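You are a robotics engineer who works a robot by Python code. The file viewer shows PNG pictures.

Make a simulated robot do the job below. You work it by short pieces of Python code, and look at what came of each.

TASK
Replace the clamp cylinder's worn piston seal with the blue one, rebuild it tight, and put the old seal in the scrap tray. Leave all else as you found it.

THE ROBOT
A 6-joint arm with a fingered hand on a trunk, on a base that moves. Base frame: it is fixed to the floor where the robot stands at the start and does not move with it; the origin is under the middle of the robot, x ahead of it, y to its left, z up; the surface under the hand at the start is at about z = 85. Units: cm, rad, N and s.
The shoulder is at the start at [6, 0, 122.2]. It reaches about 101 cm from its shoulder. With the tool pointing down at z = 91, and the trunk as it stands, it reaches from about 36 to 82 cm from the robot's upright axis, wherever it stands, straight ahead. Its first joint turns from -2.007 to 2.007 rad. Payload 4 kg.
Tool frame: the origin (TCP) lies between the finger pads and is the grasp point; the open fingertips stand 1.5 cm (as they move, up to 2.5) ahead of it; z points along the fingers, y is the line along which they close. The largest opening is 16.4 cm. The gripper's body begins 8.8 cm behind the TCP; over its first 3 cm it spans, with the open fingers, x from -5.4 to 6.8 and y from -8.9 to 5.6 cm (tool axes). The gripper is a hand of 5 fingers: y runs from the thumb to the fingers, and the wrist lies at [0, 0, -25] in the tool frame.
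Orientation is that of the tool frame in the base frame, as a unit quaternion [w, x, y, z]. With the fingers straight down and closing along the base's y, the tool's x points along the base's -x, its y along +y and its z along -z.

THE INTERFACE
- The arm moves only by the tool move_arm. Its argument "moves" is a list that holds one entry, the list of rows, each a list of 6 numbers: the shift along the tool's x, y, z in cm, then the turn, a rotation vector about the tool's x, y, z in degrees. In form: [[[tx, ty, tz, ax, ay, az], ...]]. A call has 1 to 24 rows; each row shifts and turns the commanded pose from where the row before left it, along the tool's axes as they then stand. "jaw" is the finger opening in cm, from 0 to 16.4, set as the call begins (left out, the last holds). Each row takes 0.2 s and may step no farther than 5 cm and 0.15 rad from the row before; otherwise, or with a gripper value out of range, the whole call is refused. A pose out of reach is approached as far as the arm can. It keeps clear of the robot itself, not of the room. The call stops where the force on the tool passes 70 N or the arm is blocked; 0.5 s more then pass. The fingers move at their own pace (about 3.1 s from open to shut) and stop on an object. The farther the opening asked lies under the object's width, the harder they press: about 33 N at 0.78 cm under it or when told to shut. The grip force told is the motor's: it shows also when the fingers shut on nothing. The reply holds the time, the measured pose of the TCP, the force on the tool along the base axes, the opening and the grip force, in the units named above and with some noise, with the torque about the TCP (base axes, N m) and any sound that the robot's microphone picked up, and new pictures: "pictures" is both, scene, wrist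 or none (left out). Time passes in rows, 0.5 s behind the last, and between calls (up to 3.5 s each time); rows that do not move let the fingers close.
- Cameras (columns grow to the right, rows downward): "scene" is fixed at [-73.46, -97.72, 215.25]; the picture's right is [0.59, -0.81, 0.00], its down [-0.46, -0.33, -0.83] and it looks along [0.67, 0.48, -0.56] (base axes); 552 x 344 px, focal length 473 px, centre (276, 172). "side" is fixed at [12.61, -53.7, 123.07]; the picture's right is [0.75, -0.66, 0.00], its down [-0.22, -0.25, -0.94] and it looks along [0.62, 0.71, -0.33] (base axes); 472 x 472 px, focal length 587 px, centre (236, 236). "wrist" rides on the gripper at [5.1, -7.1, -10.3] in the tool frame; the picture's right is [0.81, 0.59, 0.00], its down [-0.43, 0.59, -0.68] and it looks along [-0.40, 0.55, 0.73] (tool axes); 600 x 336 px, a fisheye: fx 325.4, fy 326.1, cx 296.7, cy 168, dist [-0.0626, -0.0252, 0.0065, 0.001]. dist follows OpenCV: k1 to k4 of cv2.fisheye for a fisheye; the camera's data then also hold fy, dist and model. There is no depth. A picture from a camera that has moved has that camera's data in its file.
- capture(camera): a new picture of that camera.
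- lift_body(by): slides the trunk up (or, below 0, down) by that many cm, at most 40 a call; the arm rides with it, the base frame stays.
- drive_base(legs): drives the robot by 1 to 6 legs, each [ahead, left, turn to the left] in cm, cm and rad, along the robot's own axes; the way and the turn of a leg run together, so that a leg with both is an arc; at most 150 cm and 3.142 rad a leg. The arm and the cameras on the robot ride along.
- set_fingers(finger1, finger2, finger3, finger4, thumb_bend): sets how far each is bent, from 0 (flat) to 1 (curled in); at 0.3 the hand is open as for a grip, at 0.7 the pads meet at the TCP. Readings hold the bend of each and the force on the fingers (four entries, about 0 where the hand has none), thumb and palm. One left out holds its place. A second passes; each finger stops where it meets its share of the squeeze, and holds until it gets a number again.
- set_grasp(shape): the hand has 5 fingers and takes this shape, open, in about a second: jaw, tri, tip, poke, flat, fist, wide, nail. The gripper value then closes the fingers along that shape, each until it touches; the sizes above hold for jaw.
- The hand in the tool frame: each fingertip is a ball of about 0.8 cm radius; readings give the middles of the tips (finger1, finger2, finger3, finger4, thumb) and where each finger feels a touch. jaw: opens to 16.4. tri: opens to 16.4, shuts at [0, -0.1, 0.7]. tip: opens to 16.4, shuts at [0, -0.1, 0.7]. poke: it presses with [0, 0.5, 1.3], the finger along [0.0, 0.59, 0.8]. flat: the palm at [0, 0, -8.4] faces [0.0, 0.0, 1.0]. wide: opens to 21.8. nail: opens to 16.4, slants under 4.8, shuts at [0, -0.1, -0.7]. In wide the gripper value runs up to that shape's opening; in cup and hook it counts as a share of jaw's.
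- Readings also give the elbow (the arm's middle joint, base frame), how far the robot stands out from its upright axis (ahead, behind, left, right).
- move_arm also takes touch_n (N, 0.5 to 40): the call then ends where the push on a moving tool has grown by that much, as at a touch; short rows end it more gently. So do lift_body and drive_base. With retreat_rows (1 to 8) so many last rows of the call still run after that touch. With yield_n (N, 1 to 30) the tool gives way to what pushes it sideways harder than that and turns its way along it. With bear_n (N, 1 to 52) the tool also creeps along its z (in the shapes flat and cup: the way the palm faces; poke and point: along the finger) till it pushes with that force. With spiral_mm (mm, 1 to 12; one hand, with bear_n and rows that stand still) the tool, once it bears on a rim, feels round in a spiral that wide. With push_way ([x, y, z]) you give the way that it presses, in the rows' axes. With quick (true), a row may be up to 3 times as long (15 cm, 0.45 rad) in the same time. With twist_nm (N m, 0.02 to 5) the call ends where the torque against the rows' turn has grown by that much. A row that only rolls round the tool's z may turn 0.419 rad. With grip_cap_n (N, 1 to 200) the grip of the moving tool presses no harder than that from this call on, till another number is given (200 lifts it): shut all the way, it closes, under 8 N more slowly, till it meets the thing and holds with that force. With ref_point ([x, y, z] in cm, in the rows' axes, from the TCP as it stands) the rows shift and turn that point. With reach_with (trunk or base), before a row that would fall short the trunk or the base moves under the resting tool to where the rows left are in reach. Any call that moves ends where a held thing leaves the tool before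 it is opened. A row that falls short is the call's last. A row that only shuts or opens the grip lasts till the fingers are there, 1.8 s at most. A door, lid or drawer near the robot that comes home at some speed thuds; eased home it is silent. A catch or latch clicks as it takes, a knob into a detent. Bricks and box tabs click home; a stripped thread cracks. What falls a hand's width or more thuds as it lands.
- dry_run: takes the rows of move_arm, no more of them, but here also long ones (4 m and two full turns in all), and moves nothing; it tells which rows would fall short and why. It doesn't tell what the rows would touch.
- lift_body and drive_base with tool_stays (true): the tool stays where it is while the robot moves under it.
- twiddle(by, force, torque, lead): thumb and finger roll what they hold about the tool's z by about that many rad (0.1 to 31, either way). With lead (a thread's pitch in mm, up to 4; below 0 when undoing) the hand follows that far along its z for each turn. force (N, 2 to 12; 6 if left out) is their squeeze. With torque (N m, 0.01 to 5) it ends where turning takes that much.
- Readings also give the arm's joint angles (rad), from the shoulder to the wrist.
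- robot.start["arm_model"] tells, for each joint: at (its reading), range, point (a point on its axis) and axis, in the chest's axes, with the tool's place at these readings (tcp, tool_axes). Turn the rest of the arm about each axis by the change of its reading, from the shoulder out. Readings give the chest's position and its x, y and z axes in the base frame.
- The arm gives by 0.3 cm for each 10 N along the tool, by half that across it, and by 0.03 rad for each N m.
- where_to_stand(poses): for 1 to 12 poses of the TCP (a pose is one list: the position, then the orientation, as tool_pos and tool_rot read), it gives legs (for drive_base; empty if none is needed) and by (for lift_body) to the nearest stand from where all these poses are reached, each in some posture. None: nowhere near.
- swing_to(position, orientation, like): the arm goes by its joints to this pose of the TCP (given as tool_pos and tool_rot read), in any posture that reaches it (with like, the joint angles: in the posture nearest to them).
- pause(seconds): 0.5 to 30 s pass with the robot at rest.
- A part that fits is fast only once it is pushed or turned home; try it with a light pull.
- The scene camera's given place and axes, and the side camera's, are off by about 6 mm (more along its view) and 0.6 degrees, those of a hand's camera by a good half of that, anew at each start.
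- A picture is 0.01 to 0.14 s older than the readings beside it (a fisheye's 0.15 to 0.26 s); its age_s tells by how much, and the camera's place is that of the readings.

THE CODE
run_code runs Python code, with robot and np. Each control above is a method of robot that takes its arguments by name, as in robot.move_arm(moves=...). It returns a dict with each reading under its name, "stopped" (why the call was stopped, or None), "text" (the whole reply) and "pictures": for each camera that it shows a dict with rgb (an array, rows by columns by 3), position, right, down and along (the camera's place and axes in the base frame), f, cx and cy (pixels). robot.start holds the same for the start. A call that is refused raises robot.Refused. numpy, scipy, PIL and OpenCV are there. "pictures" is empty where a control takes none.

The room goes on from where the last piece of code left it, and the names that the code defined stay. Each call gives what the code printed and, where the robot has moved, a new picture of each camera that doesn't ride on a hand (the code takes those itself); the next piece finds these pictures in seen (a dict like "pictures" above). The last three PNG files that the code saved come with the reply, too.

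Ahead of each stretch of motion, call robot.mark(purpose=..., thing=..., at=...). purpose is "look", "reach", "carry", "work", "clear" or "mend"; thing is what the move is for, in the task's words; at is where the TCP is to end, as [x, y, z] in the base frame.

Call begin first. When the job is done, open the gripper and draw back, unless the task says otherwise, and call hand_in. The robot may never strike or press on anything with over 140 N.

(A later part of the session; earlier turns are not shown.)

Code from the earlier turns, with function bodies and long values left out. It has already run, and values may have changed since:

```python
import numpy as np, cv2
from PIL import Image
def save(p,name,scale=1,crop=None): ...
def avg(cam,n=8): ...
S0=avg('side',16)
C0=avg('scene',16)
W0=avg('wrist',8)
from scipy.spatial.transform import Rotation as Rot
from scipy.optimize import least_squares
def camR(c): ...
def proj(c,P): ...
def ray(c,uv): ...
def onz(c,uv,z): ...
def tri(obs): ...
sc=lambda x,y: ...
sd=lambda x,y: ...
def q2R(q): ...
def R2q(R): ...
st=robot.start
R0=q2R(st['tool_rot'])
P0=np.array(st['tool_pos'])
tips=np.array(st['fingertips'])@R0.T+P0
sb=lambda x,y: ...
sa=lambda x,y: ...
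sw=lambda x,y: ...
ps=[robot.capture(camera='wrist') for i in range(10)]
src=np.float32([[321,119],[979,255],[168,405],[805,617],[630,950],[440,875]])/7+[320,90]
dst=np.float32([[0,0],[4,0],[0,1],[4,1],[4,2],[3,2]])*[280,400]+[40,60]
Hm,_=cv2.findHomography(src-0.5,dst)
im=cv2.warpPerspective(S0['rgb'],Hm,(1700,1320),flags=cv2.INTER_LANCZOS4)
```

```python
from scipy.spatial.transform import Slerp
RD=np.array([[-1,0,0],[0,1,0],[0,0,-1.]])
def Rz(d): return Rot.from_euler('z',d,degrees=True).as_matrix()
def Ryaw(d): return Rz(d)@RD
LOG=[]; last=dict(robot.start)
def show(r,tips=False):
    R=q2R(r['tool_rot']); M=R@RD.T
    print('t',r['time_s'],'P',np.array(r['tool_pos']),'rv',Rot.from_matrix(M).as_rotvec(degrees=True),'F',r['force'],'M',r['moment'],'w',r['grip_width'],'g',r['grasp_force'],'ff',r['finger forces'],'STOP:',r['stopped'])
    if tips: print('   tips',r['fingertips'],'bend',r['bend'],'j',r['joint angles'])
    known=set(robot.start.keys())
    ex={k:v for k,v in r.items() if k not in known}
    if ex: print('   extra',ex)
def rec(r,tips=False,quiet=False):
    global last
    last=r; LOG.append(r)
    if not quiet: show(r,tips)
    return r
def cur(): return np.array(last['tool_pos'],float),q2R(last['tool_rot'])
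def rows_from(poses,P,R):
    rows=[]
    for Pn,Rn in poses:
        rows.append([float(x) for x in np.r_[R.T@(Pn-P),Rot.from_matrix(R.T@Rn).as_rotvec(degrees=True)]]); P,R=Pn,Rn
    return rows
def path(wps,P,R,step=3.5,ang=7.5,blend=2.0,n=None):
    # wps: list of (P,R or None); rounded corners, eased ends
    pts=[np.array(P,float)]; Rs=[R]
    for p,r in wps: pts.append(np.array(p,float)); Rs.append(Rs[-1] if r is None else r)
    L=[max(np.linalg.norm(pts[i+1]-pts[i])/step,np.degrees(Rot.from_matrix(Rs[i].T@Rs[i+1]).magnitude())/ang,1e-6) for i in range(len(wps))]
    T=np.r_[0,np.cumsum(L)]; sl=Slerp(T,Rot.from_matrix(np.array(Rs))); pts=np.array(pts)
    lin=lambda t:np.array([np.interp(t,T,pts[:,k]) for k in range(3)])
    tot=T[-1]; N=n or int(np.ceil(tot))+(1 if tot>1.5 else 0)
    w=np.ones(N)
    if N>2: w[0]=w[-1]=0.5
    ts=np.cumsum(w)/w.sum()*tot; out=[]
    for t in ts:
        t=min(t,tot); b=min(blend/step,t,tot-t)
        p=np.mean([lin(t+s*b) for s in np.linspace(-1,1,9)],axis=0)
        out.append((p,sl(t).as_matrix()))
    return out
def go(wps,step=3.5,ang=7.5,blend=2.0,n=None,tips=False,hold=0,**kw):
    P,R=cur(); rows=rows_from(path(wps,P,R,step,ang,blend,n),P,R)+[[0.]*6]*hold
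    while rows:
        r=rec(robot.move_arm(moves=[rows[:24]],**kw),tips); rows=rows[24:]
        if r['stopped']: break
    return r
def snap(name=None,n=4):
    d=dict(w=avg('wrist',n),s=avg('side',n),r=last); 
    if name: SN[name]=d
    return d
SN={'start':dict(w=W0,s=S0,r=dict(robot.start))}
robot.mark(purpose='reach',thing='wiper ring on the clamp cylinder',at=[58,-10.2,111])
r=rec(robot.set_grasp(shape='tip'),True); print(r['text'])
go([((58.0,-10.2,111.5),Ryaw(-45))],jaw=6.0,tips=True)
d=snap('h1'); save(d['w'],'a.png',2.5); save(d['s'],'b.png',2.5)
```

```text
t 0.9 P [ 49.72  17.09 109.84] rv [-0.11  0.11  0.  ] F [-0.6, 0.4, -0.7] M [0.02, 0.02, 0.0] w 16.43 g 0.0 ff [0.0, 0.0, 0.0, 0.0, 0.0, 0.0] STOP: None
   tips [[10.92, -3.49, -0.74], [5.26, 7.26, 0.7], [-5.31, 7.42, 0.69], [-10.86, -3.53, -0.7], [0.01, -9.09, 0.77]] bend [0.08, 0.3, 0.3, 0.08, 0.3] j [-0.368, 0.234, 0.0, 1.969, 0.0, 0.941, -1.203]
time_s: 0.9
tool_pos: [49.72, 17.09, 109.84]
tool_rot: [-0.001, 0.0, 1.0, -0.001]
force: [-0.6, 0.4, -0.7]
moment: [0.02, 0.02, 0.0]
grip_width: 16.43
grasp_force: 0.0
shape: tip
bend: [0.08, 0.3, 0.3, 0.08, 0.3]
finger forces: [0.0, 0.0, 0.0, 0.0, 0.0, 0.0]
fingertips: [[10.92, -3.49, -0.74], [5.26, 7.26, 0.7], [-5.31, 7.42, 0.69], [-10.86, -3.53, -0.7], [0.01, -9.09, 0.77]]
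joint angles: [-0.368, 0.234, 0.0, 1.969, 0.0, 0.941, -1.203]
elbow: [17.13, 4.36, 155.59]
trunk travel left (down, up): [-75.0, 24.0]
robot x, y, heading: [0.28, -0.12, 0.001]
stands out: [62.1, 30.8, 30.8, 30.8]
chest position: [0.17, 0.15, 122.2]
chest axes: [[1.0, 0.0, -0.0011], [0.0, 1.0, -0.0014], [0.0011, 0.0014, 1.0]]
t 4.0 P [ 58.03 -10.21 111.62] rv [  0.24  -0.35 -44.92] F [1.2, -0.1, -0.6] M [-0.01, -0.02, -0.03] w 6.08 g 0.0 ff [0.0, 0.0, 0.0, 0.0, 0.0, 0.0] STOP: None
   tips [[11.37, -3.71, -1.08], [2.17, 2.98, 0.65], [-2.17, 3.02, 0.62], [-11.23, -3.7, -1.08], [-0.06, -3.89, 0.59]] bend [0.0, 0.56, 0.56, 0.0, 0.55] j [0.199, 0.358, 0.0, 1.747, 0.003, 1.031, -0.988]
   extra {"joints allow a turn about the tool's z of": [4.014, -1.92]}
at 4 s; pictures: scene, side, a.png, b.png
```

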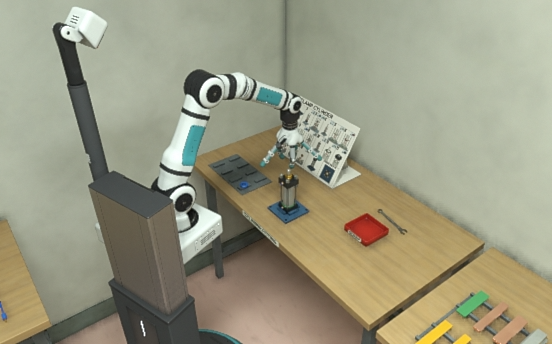

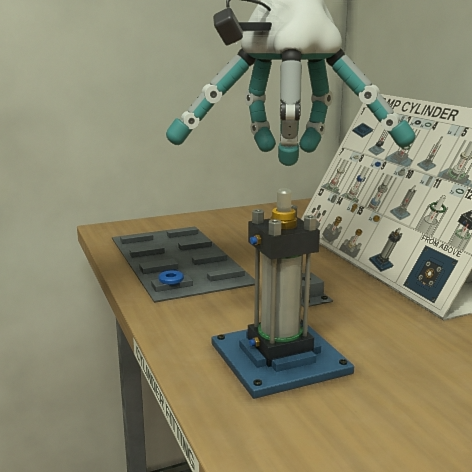

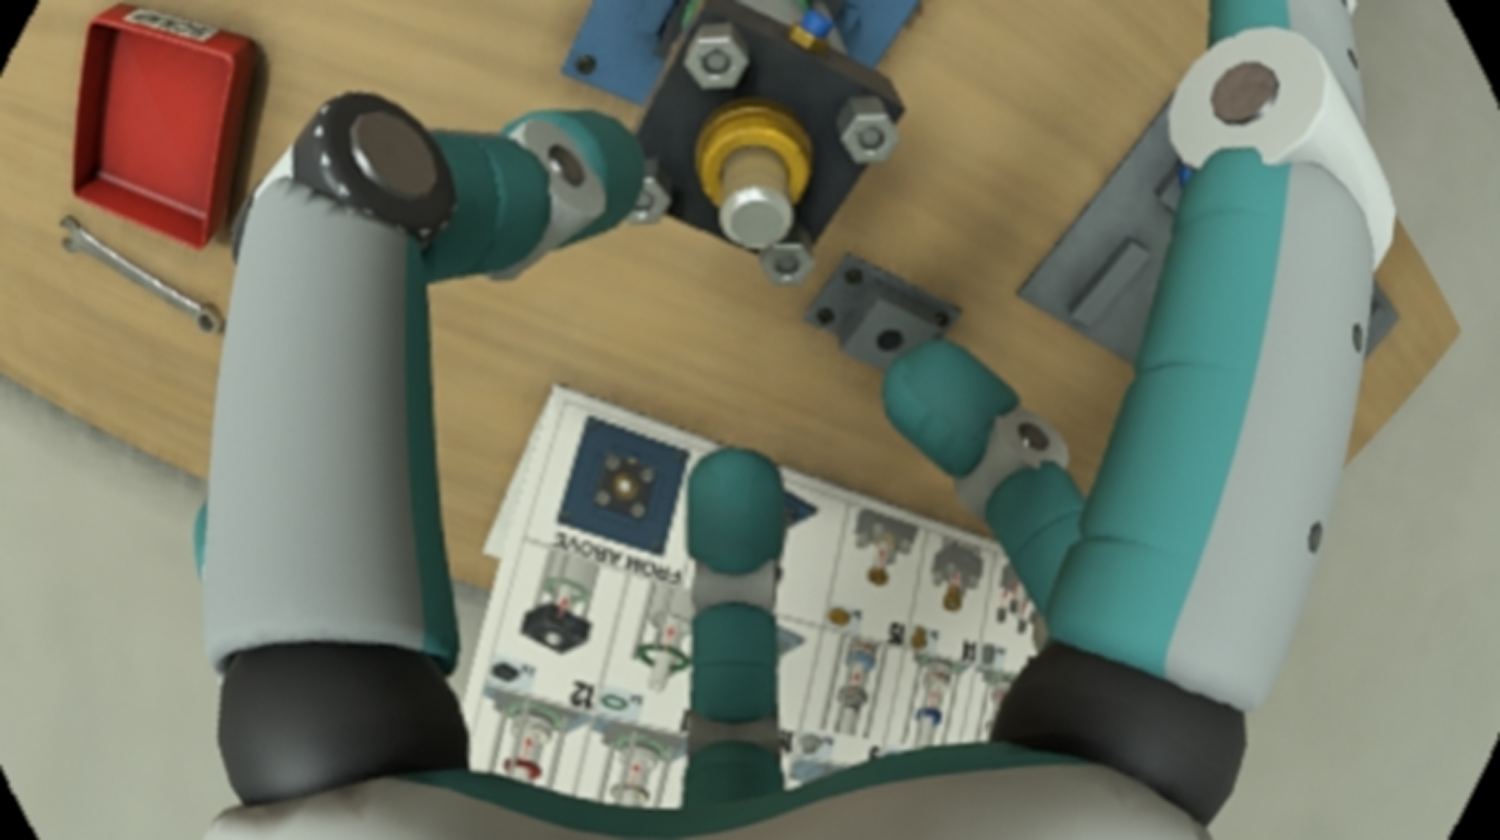

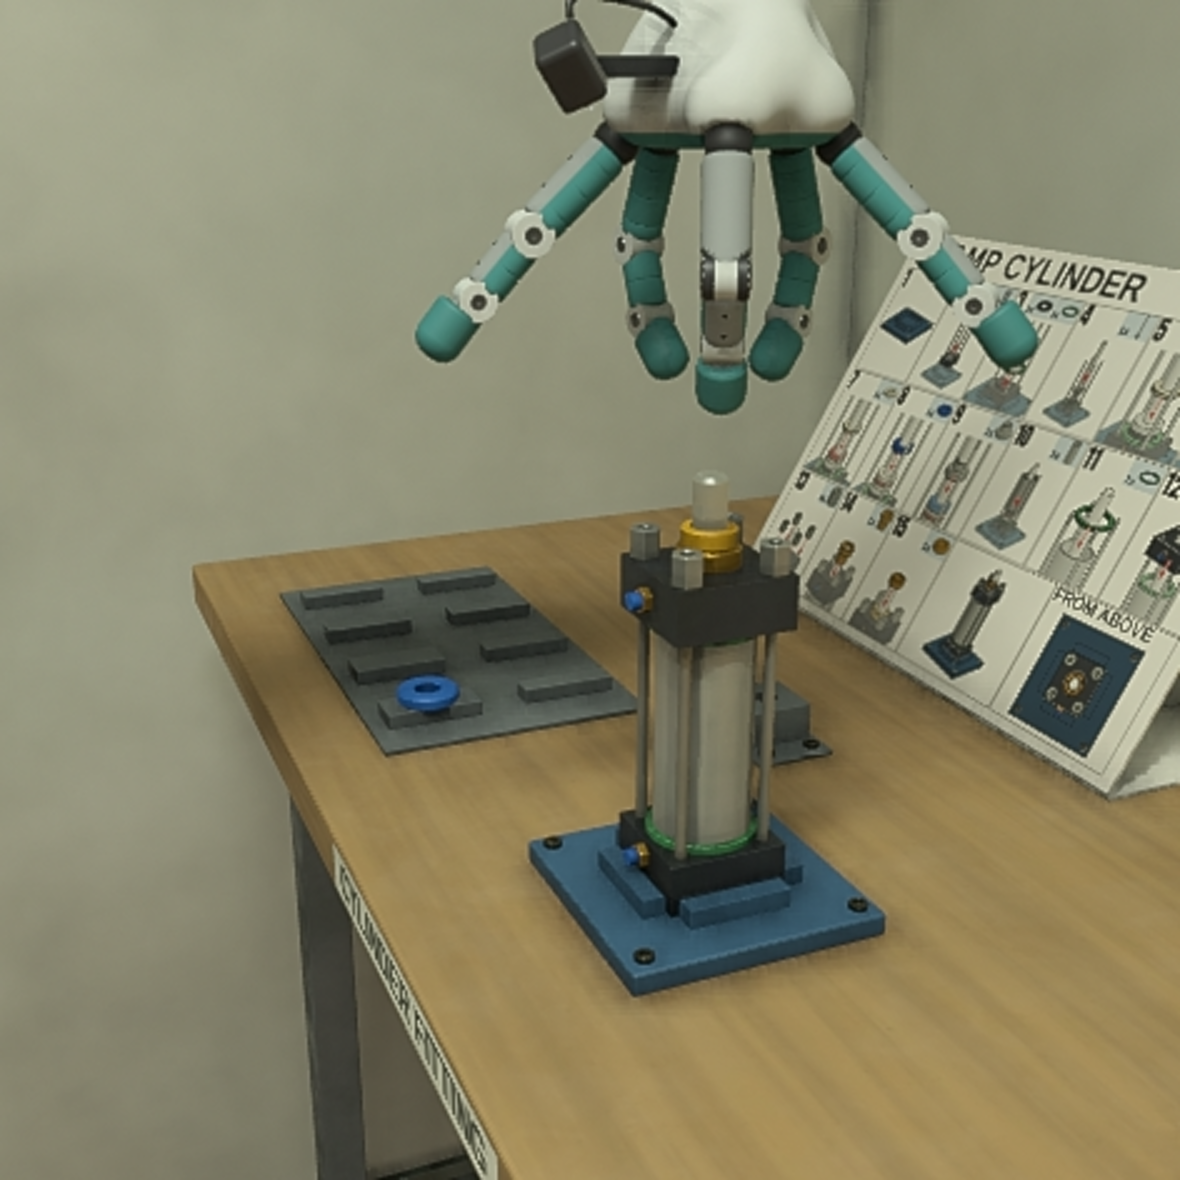

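```python
for k in SN:
    d=SN[k]; R=q2R(d['r']['tool_rot']); P=np.array(d['r']['tool_pos'])
    print(k,R.T@(d['w']['position']-P),(camR(d['w'])@R).round(4).tolist())
def zoom(p,name,box,s,pts=None,lines=None,gamma=1.0):
    a=p['f32'] if 'f32' in p else p['rgb'].astype(np.float32)
    a=cv2.resize(a[box[1]:box[3],box[0]:box[2]],None,fx=s,fy=s,interpolation=cv2.INTER_CUBIC)
    a=(255*(np.clip(a,0,255)/255)**gamma).astype(np.uint8).copy()
    f=lambda q:tuple(int(round(v*16)) for v in ((np.array(q)-box[:2])*s-0.5))
    if pts is not None:
        for q in pts: cv2.circle(a,f(q),40,(255,0,255),-1,cv2.LINE_AA,4)
    for L in (lines or []):
        for i in range(len(L)-1): cv2.line(a,f(L[i]),f(L[i+1]),(255,40,40),1,cv2.LINE_AA,4)
    if name: Image.fromarray(a).save(name)
    return a
d=snap('h1',12)
zoom(d['w'],'a.png',(215,0,415,160),7,gamma=0.8);
zoom(d['s'],'b.png',(155,110,425,260),5,gamma=0.8);
zoom(S0,'c.png',(15,110,185,170),8,gamma=0.8);
```

```text
start [  5.    -7.3  -10.26] [[0.8089, 0.5879, 0.0001], [-0.4322, 0.5948, -0.6778], [-0.3986, 0.5482, 0.7353]]
h1 [  4.98  -7.11 -10.24] [[0.8099, 0.5865, 0.0018], [-0.4306, 0.5968, -0.677], [-0.3981, 0.5477, 0.7359]]
at 4 s; pictures: a.png, b.png, c.png
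```

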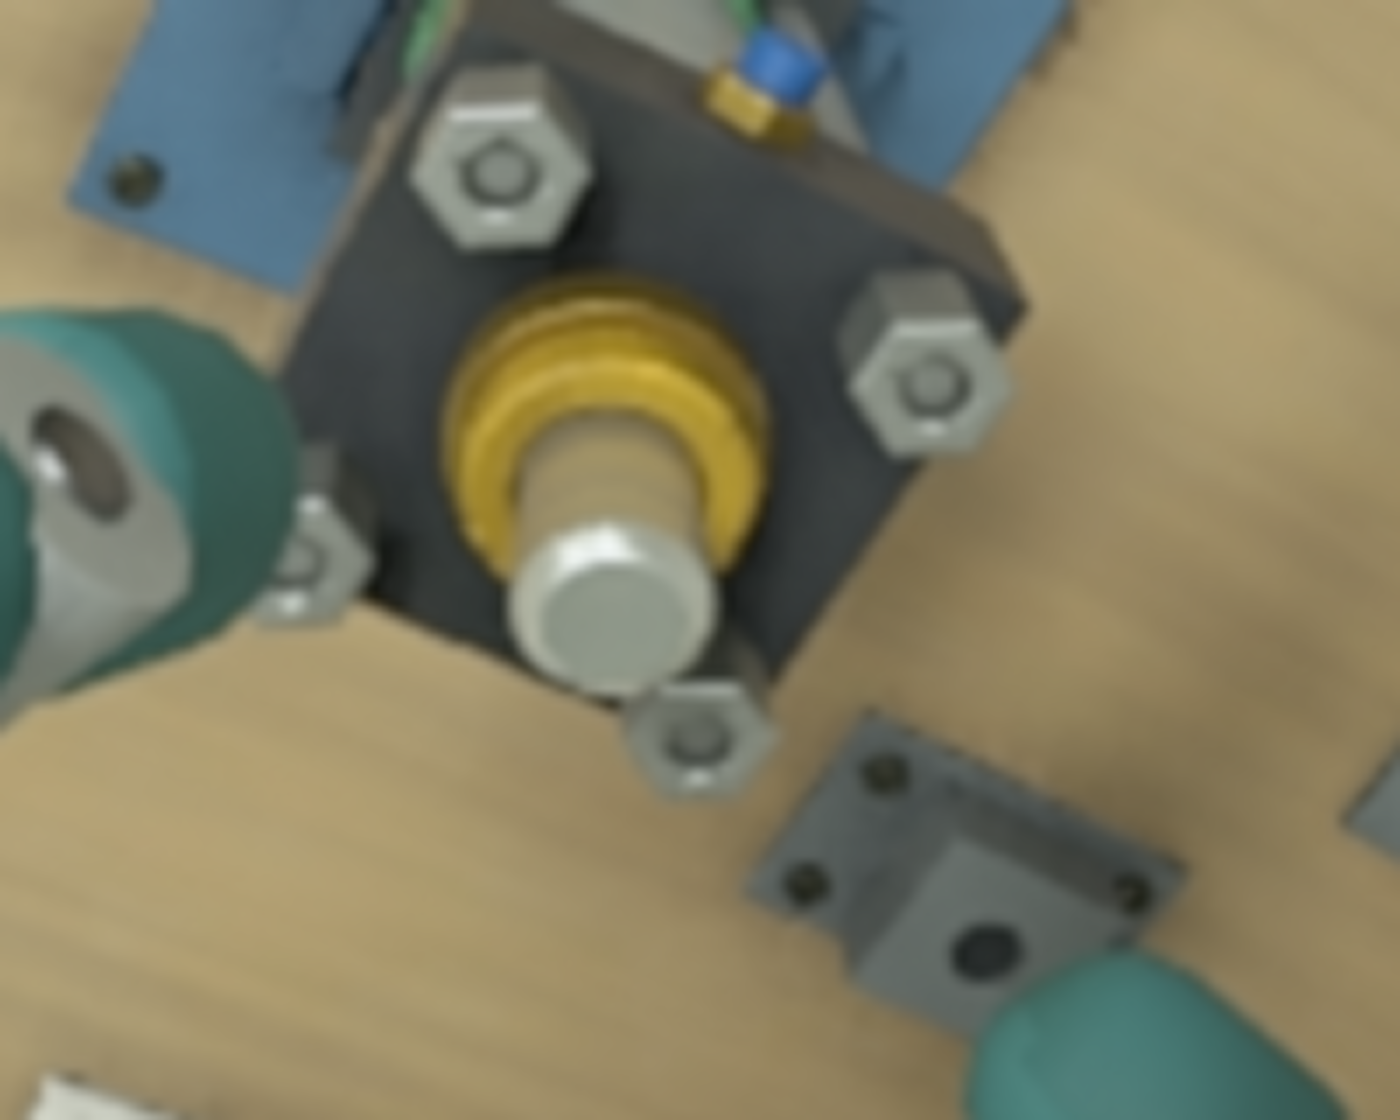

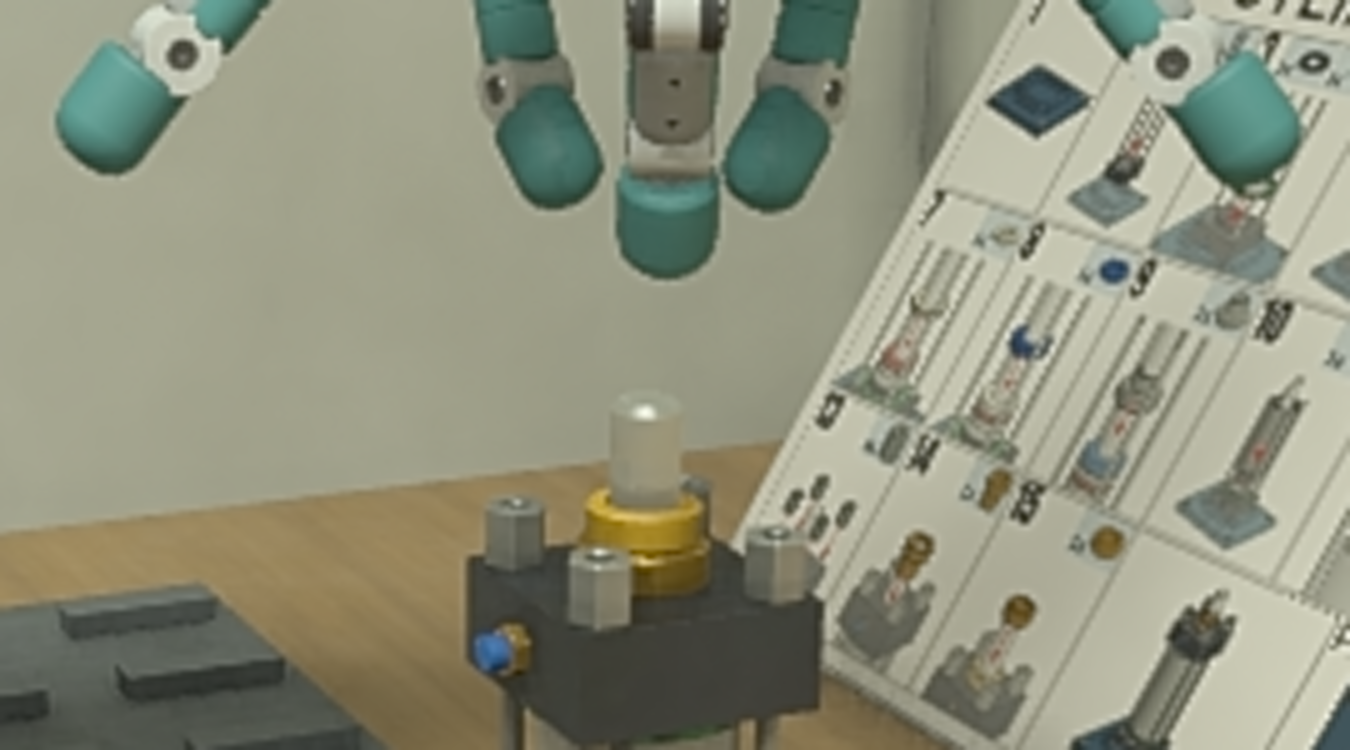

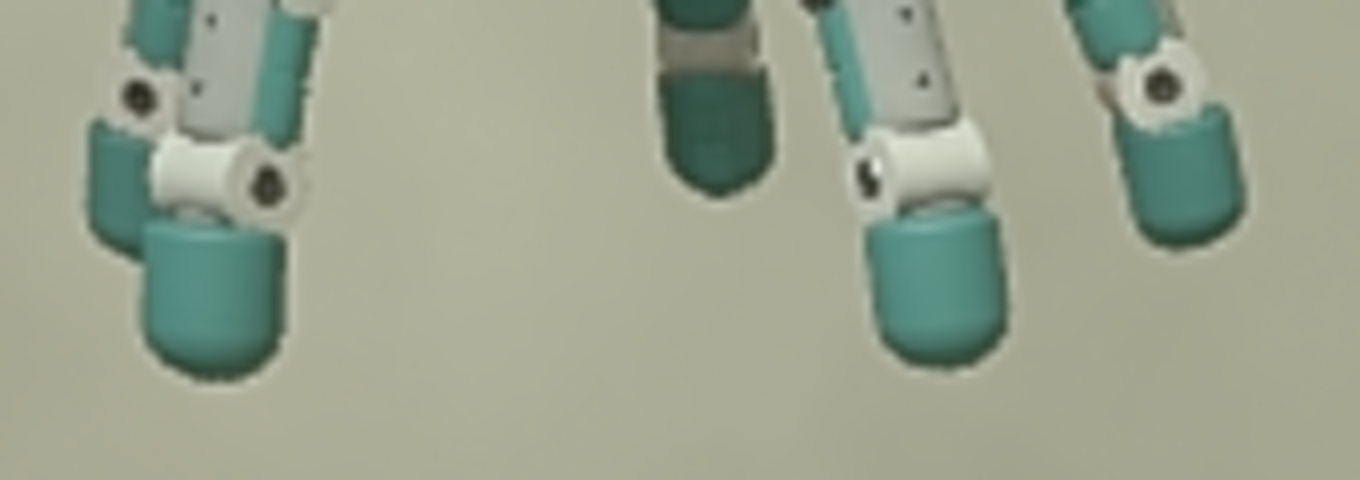

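```python
OBS=[]  # (cam key, point name, uv, sigma)
def ob(cam,name,uv,s=0.5): OBS.append((cam,name,np.array(uv,float),s))
Z=lambda o,s:(lambda x,y:np.array([o[0]+x/s,o[1]+y/s]))
h=Z((215,0),7)
for n,u,s in [('nL',sa(275,370),.4),('nF',sa(478,492),.4),('nR',sa(902,440),.4),('rod',sa(592,122),.5),('hL',sa(160,497),.5),('hLb',sa(160,742),.6),('pRs',sb(1243,868),.4),('pR',sb(1341,910),.5),('stS1',sb(1076,290),.4),('stC1',sb(1152,323),.5),('stT1',sb(1070,152),.5),('chBR',sd(1333,957),1),('tabC',sd(233,680),1),('matFL',sd(466,904),.6),('matBL',sd(336,714),.6),('matBR',sd(586,682),.6),('seal',sd(513,824),.6)]: ob('side',n,u,s)
for n,u,s in [('nF',h(502,172),.4),('nL',h(931,387),.4),('nR',h(293,562),.6),('nB',h(700,738),.4),('rod',h(613,622),.4),('hL',h(1025,308),.6),('hLb',h(985,215),.8),('pRs',h(135,181),.4),('pR',h(67,203),.6),('stS1',h(806,884),.4),('stS2',h(885,772),.4),('stC1',h(745,888),.6),('stC2',h(868,708),.6),('stH',h(987,952),.4),('stT1',h(846,972),.7),('stT2',h(960,835),.7),('chBR',(555/2.5,385/2.5),1),('tabC',(1462/2.5,328/2.5),1),('matBL',(1398/2.5,318/2.5),1)]: ob('h1',n,u,s)
for n,u,s in [('stS1',sw(122,168),.5),('stS2',sw(184,115),.5),('stC1',sw(97,157),.6),('stC2',sw(197,70),.6),('stH',sw(153,255),.5),('stT1',sw(90,236),.7),('stT2',sw(173,165),.7),('tabC',(354,223),1),('matFL',sw(978,46),.6),('matBL',sw(1362,960),.6),('matBR',sw(890,1058),.6),('seal',sw(874,280),.6)]: ob('start',n,u,s)
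TIPO=[] # (cam, snap, finger, uv, sigma)
z1=Z((15,110),8); z2=Z((155,110),5)
for i,u in [(0,z1(215,326)),(4,z1(941,314)),(3,z1(1183,201)),(2,z1(719,152))]: TIPO.append(('side','start',i,u,0.8))
for i,u in [(4,z2(667,238)),(1,z2(558,173)),(2,z2(766,175)),(0,z2(100,133)),(3,z2(1255,148))]: TIPO.append(('side','h1',i,u,1.0))
TIPO+= [('h1','h1',2,np.array([735,490])/2.5,2.5),('h1','h1',1,np.array([935,390])/2.5,3),('start','start',2,np.array([587,503])/2,2)]
CT=np.array([5.0,-7.16,-10.26]); CR=Rot.from_matrix(np.array([[0.8093,0.5873,0.0008],[-0.4315,0.5957,-0.6775],[-0.3984,0.548,0.7356]])).as_matrix()
def toolpose(d):
    # mean of the reading and of the pose implied by the wrist camera's data
    R1=q2R(d['r']['tool_rot']); P1=np.array(d['r']['tool_pos'],float)
    R2=camR(d['w']).T@CR; R=Rot.from_matrix(np.array([R1,R2])).mean().as_matrix()
    return (P1+d['w']['position']-R@CT)/2,R
def mkcam(c,pos,Rm):
    c=dict(c); c['position']=pos; c['right'],c['down'],c['along']=Rm; return c
rv=lambda v:Rot.from_rotvec(np.radians(v)).as_matrix()
CAL=dict(side=np.zeros(6),w=np.zeros(6),snap={})
def sidecam(x=None,p=None):
    x=CAL['side'] if x is None else x
    return mkcam(p or S0,S0['position']+x[:3],camR(S0)@rv(x[3:]).T)
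def tp(k,e=None):
    P,R=SN[k].setdefault('tp',toolpose(SN[k])); e=CAL['snap'].get(k,np.zeros(6)) if e is None else e
    return P+e[:3],rv(e[3:])@R
def wcam(k,x=None,e=None):
    x=CAL['w'] if x is None else x; P,R=tp(k,e)
    return mkcam(SN[k]['w'],P+R@(CT+x[:3]),CR@rv(x[3:]).T@R.T)
PT={}
def BA(extra=None,verbose=True):
    names=sorted({o[1] for o in OBS}); sn=sorted({o[0] for o in OBS if o[0]!='side'}|{t[1] for t in TIPO})
    for n in names:
        if n not in PT:
            oo=[((sidecam() if o[0]=='side' else wcam(o[0])),o[2]) for o in OBS if o[1]==n]
            PT[n]=tri(oo)[0] if len(oo)>1 else onz(*oo[0],103 if n[0]=='n' else 86)
    x0=np.r_[CAL['side'],CAL['w'],np.concatenate([CAL['snap'].get(k,np.zeros(6)) for k in sn]),np.concatenate([PT[n] for n in names])]
    def un(x): return x[:6],x[6:12],{k:x[12+6*i:18+6*i] for i,k in enumerate(sn)},{n:x[12+6*len(sn)+3*i:15+6*len(sn)+3*i] for i,n in enumerate(names)}
    def f(x,lab=False):
        s,w,e,p=un(x); cams={'side':sidecam(s)}; cams.update({k:wcam(k,w,e[k]) for k in sn}); r=[]
        for c,n,u,sg in OBS: r.append((proj(cams[c],p[n])[0]-u)/sg)
        for c,k,i,u,sg in TIPO:
            P,R=tp(k,e[k]); r.append((proj(cams[c],P+R@np.array(SN[k]['r']['fingertips'][i]))[0]-u)/sg)
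        if lab: return r
        r+= [s/0.6,w/0.3]+[e[k]/np.array([.06,.06,.06,.08,.08,.08]) for k in sn]
        if extra: r.append(np.array(extra(p)))
        return np.concatenate(r)
    sol=least_squares(f,x0,loss='soft_l1'); s,w,e,p=un(sol.x)
    CAL.update(side=s,w=w); CAL['snap'].update(e); PT.update(p)
    cov=np.linalg.pinv(sol.jac.T@sol.jac); sg=un(np.sqrt(np.diag(cov)))
    if verbose:
        print('cost',sol.cost,'side',s,'wrist',w,'+-',sg[1])
        for n in names: print(n,p[n],'+-',sg[3][n])
        for o,r in zip([o[:2] for o in OBS]+[t[:3] for t in TIPO],f(sol.x,True)):
            if np.abs(r).max()>1.8: print('  res',o,r)
def extra(p):
    r=[]; n=[p[k] for k in ('nF','nR','nB','nL')]
    r+=[(n[i][2]-n[0][2])/0.03 for i in (1,2,3)]
    r+=list((n[0]+n[2]-n[1]-n[3])[:2]/0.05); a=n[2]-n[0]; b=n[3]-n[1]; r+=[(b[0]+a[1])/0.05,(b[1]-a[0])/0.05]
    r+=list((p['hL']-p['hLb'])[:2]/0.03)
    r+=[(p[k][2]-p['matFL'][2])/0.05 for k in('matBL','matBR')]+[(p['stC1'][2]-p['stC2'][2])/0.05,(p['stC1'][2]-p['matFL'][2])/0.15,(p['stH'][2]-p['stT1'][2])/.03,(p['stT2'][2]-p['stT1'][2])/.03,(p['tabC'][2]-p['matFL'][2]+0.2)/0.15]
    return r
BA(extra)
```

```text
cost 20.762838798473087 side [ 0.68  0.27 -0.24 -0.13  0.    0.32] wrist [ 0.08  0.24 -0.41 -0.08  0.14 -0.27] +- [0.09 0.15 0.12 0.19 0.18 0.23]
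chBR [ 82.24 -17.44  85.47] +- [0.4  0.22 0.32]
hL [ 56.17  -6.02 102.21] +- [0.13 0.11 0.12]
hLb [56.16 -6.02 99.7 ] +- [0.13 0.12 0.14]
matBL [64.48 41.91 85.41] +- [0.24 0.36 0.23]
matBR [80.39 36.61 85.42] +- [0.35 0.37 0.23]
matFL [55.18 13.17 85.42] +- [0.16 0.18 0.22]
nB [ 60.71  -8.35 103.63] +- [0.14 0.11 0.11]
nF [ 55.34 -11.08 103.63] +- [0.13 0.11 0.11]
nL [ 56.67  -7.04 103.62] +- [0.12 0.11 0.11]
nR [ 59.4  -12.41 103.63] +- [0.14 0.12 0.11]
pR [ 62.16 -17.76  86.3 ] +- [0.2  0.14 0.22]
pRs [ 61.57 -16.61  86.62] +- [0.19 0.13 0.21]
rod [ 58.13  -9.69 106.3 ] +- [0.13 0.11 0.11]
seal [59.93 15.75 87.5 ] +- [0.17 0.19 0.21]
stC1 [75.08 -3.7  85.44] +- [0.25 0.18 0.23]
stC2 [70.52 -2.25 85.44] +- [0.22 0.17 0.23]
stH [74.05  0.73 87.76] +- [0.23 0.18 0.22]
stS1 [74.47 -2.58 85.8 ] +- [0.23 0.17 0.23]
stS2 [71.69 -1.66 85.69] +- [0.25 0.17 0.29]
stT1 [75.17 -1.72 87.76] +- [0.27 0.2  0.22]
stT2 [71.5  -0.45 87.76] +- [0.22 0.18 0.23]
tabC [62.98 53.27 85.21] +- [0.28 0.52 0.27]
  res ('side', 'h1', 1) [ 1.83 -1.22]
  res ('side', 'h1', 3) [-1.87  0.38]
at 4 s; pictures: none, as the robot has not moved
```

```python
AX=np.array([58.04,-9.71]); TH=-18.0
U=np.array([np.cos(np.radians(TH)),np.sin(np.radians(TH)),0]); V=np.array([-U[1],U[0],0]); EZ=np.array([0,0,1.])
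def circ(c,r,z,n=49,a0=0): t=np.linspace(0,2*np.pi,n)+np.radians(a0); return np.c_[c[0]+r*np.cos(t),c[1]+r*np.sin(t),np.full(n,z)]
def L3(u,v,z): return np.array([AX[0],AX[1],z])+u*U+v*V
def sq(a,z,c=(0,0),b=None): b=b or a; return np.array([L3(c[0]+i*a,c[1]+j*b,z) for i,j in [(1,1),(1,-1),(-1,-1),(-1,1),(1,1)]])
M=[circ(AX,0.7,106.1),circ(AX,1.2,104.0),circ(AX,1.2,103.2),circ(AX,1.35,103.05),circ(AX,1.35,102.2),sq(2.92,102.2),sq(2.92,99.7)]
for k in('nF','nR','nB','nL'): M+=[circ(PT[k],0.69,103.6,7,-18+30),circ(PT[k],0.69,102.2,7,-18+30)]
zoom(S0,'a.png',(235,180,330,270),12,lines=[proj(sidecam(),m) for m in M],gamma=0.8)
zoom(SN['h1']['w'],'b.png',(245,0,375,125),10,lines=[proj(wcam('h1'),m) for m in M],gamma=0.8)
M=[sq(6.3,86.3),sq(6.3,85.3),sq(2.92,88.75),circ(AX,2.0,89.1),circ(AX,2.35,88.95),circ(AX,2.0,99.3)]
zoom(S0,'c.png',(205,245,360,400),8,lines=[proj(sidecam(),m) for m in M],gamma=0.8);
```

```text
at 4 s; pictures: a.png, b.png, c.png
```

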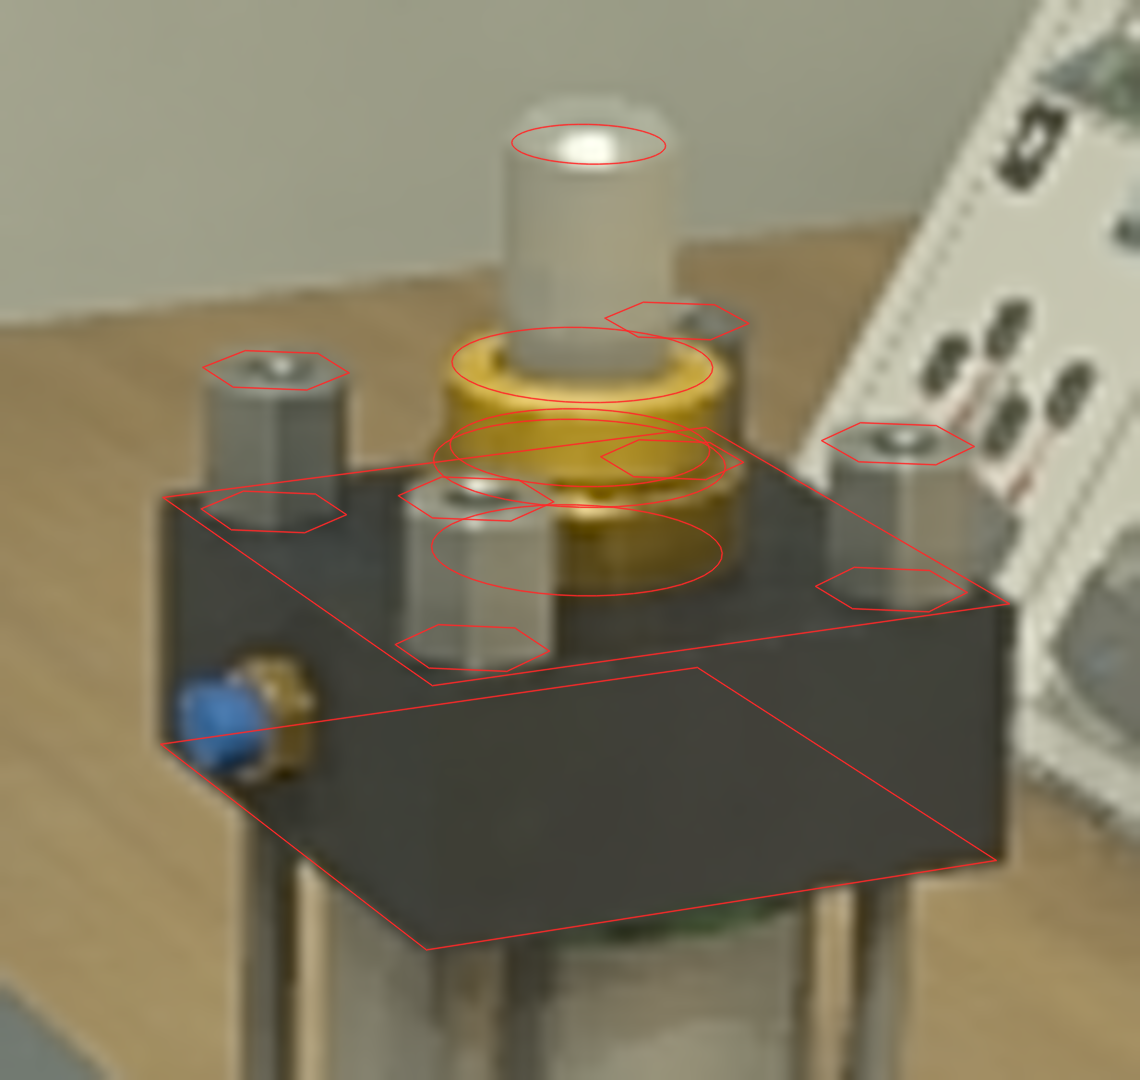

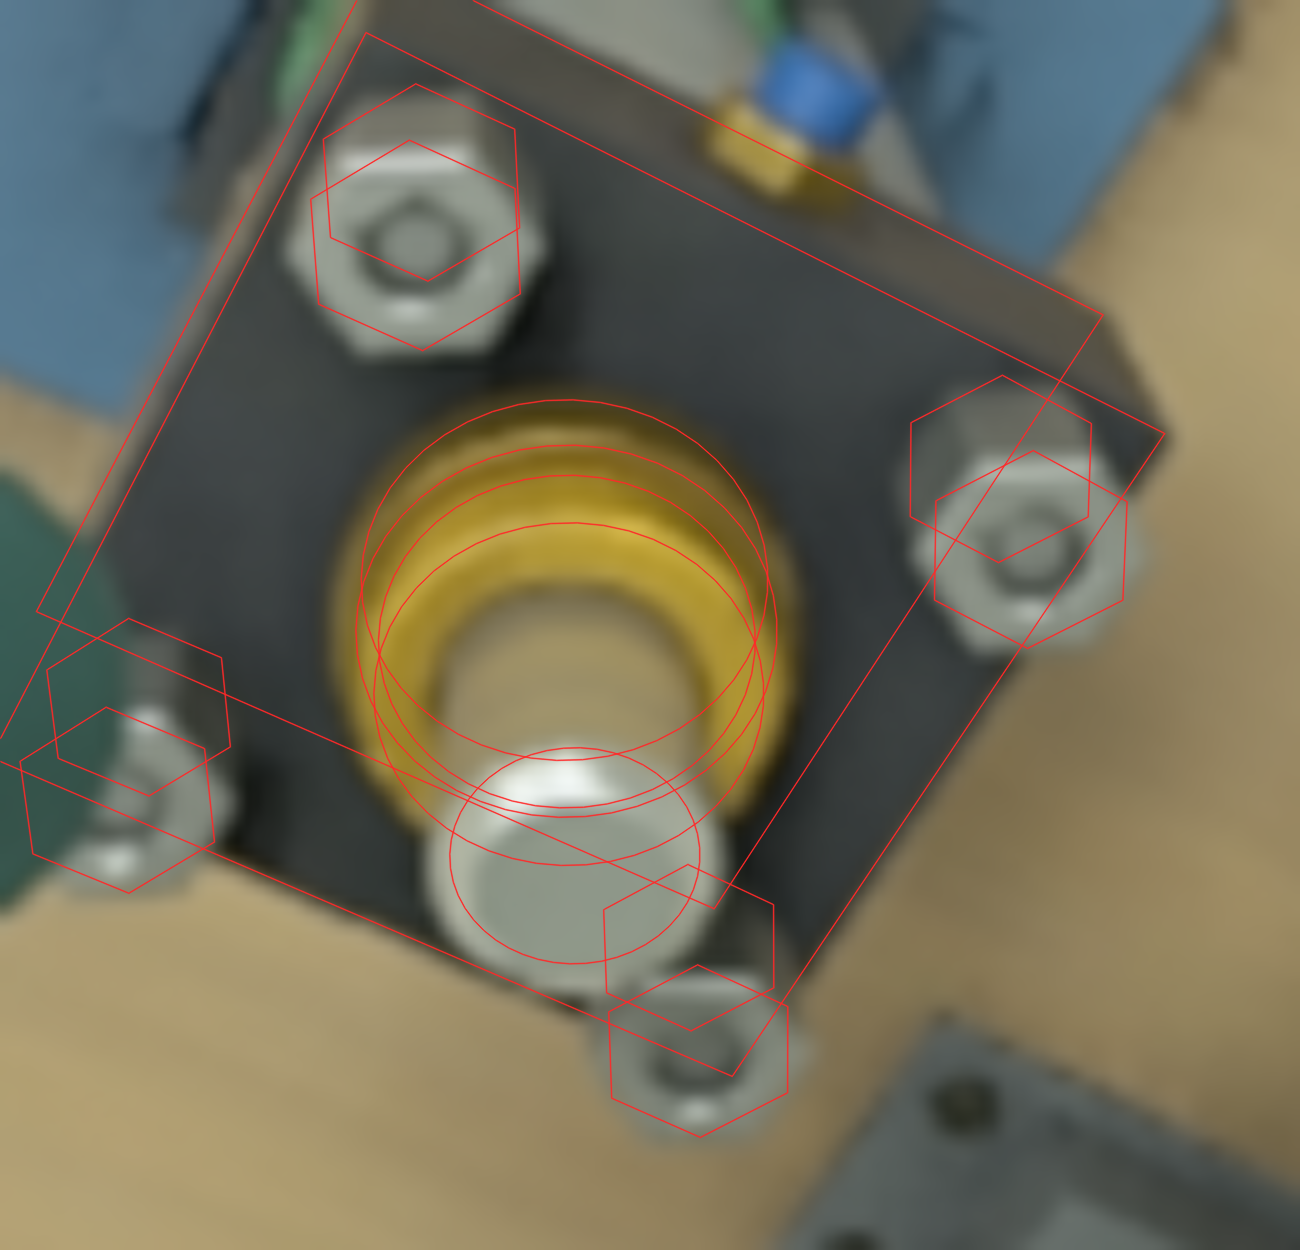

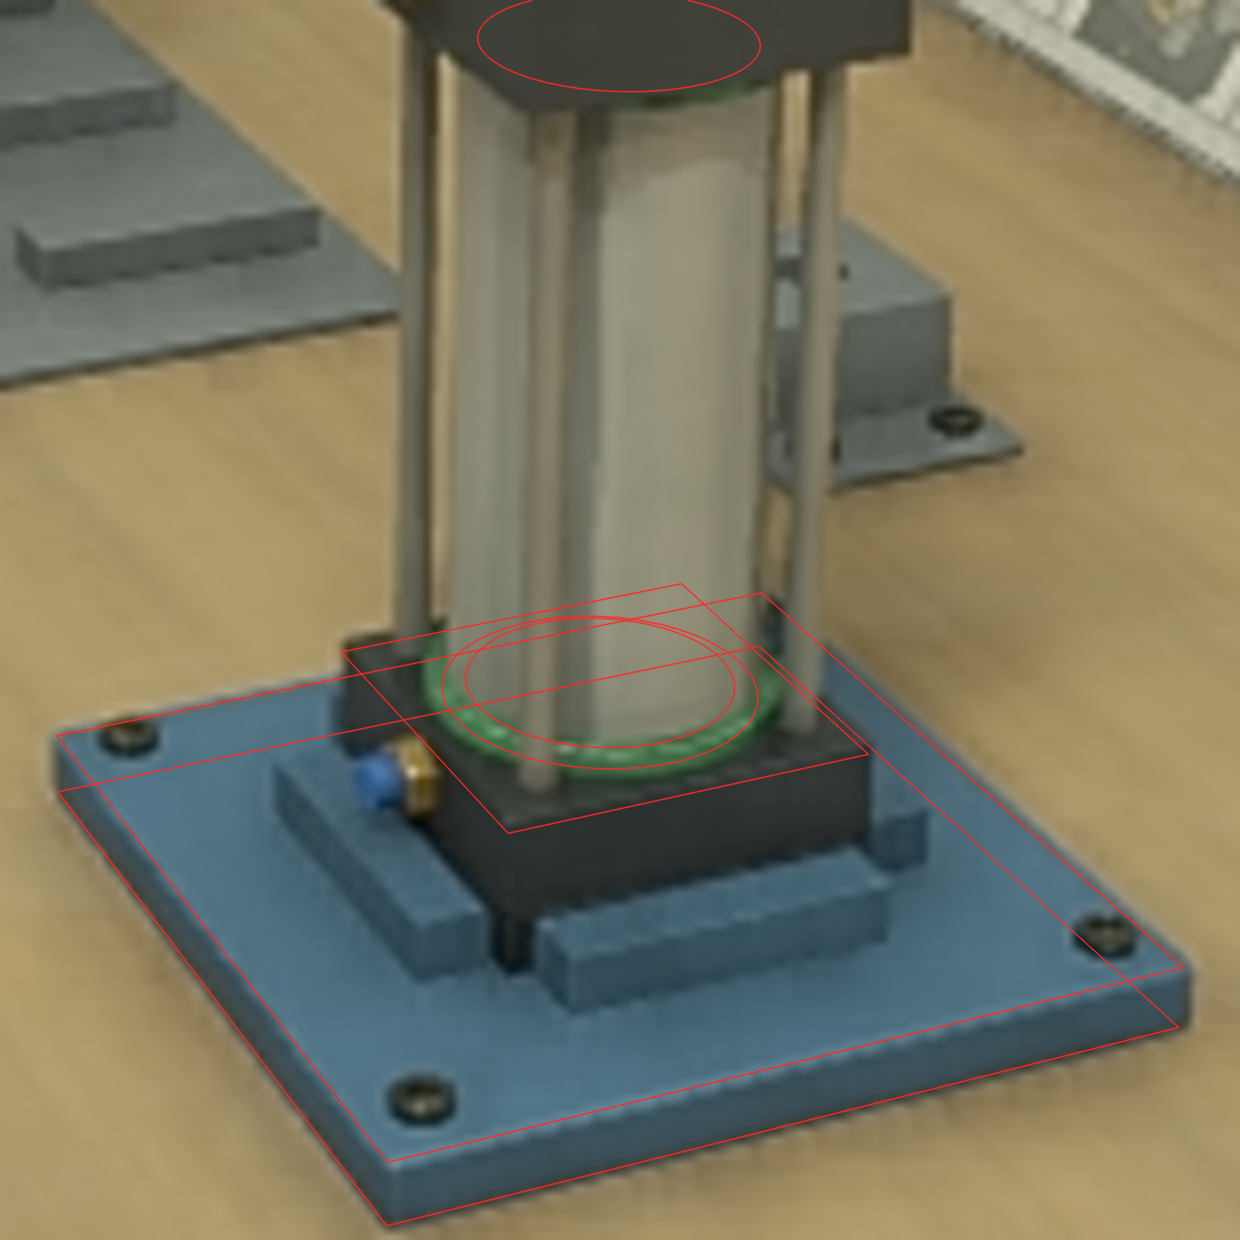

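```python
robot.mark(purpose='reach',thing='left tie-rod nut',at=[56.67,-7.04,103.85])
go([((56.67,-7.04,109.3),Ryaw(-45)),((56.67,-7.04,106.0),None)],step=1.5,blend=1.0,jaw=2.2,tips=True)
d=snap('nL1',8)
def tipsw(k):
    P,R=tp(k); return P+np.array(SN[k]['r']['fingertips'])@R.T
def nutmodel():
    M=[circ(AX,0.8,106.1)]
    for k in('nF','nR','nB','nL'): M+=[circ(PT[k],0.75,103.6,7,-18)]
    return M
zoom(d['w'],'a.png',(170,40,430,290),5,lines=[proj(wcam('nL1'),m) for m in nutmodel()],pts=proj(wcam('nL1'),tipsw('nL1')),gamma=0.8)
zoom(d['s'],'b.png',(215,140,335,260),9,lines=[proj(sidecam(),m) for m in nutmodel()],pts=proj(sidecam(),tipsw('nL1')),gamma=0.8);
```

```text
t 5.7 P [ 56.85  -6.97 105.83] rv [ -0.24   0.12 -44.92] F [-0.5, -0.2, 0.3] M [-0.01, 0.01, 0.0] w 2.16 g 0.0 ff [0.0, 0.0, 0.0, 0.1, 0.0, 0.0] STOP: None
   tips [[11.04, -3.63, -0.84], [0.86, 1.27, 0.42], [-0.9, 1.27, 0.49], [-11.0, -3.55, -0.8], [0.04, -1.6, 0.56]] bend [0.04, 0.67, 0.67, 0.04, 0.65] j [0.14, 0.396, 0.0, 1.854, -0.005, 0.895, -0.925]
   extra {"joints allow a turn about the tool's z of": [3.84, -2.094]}
at 6 s; pictures: scene, side, a.png, b.png
```

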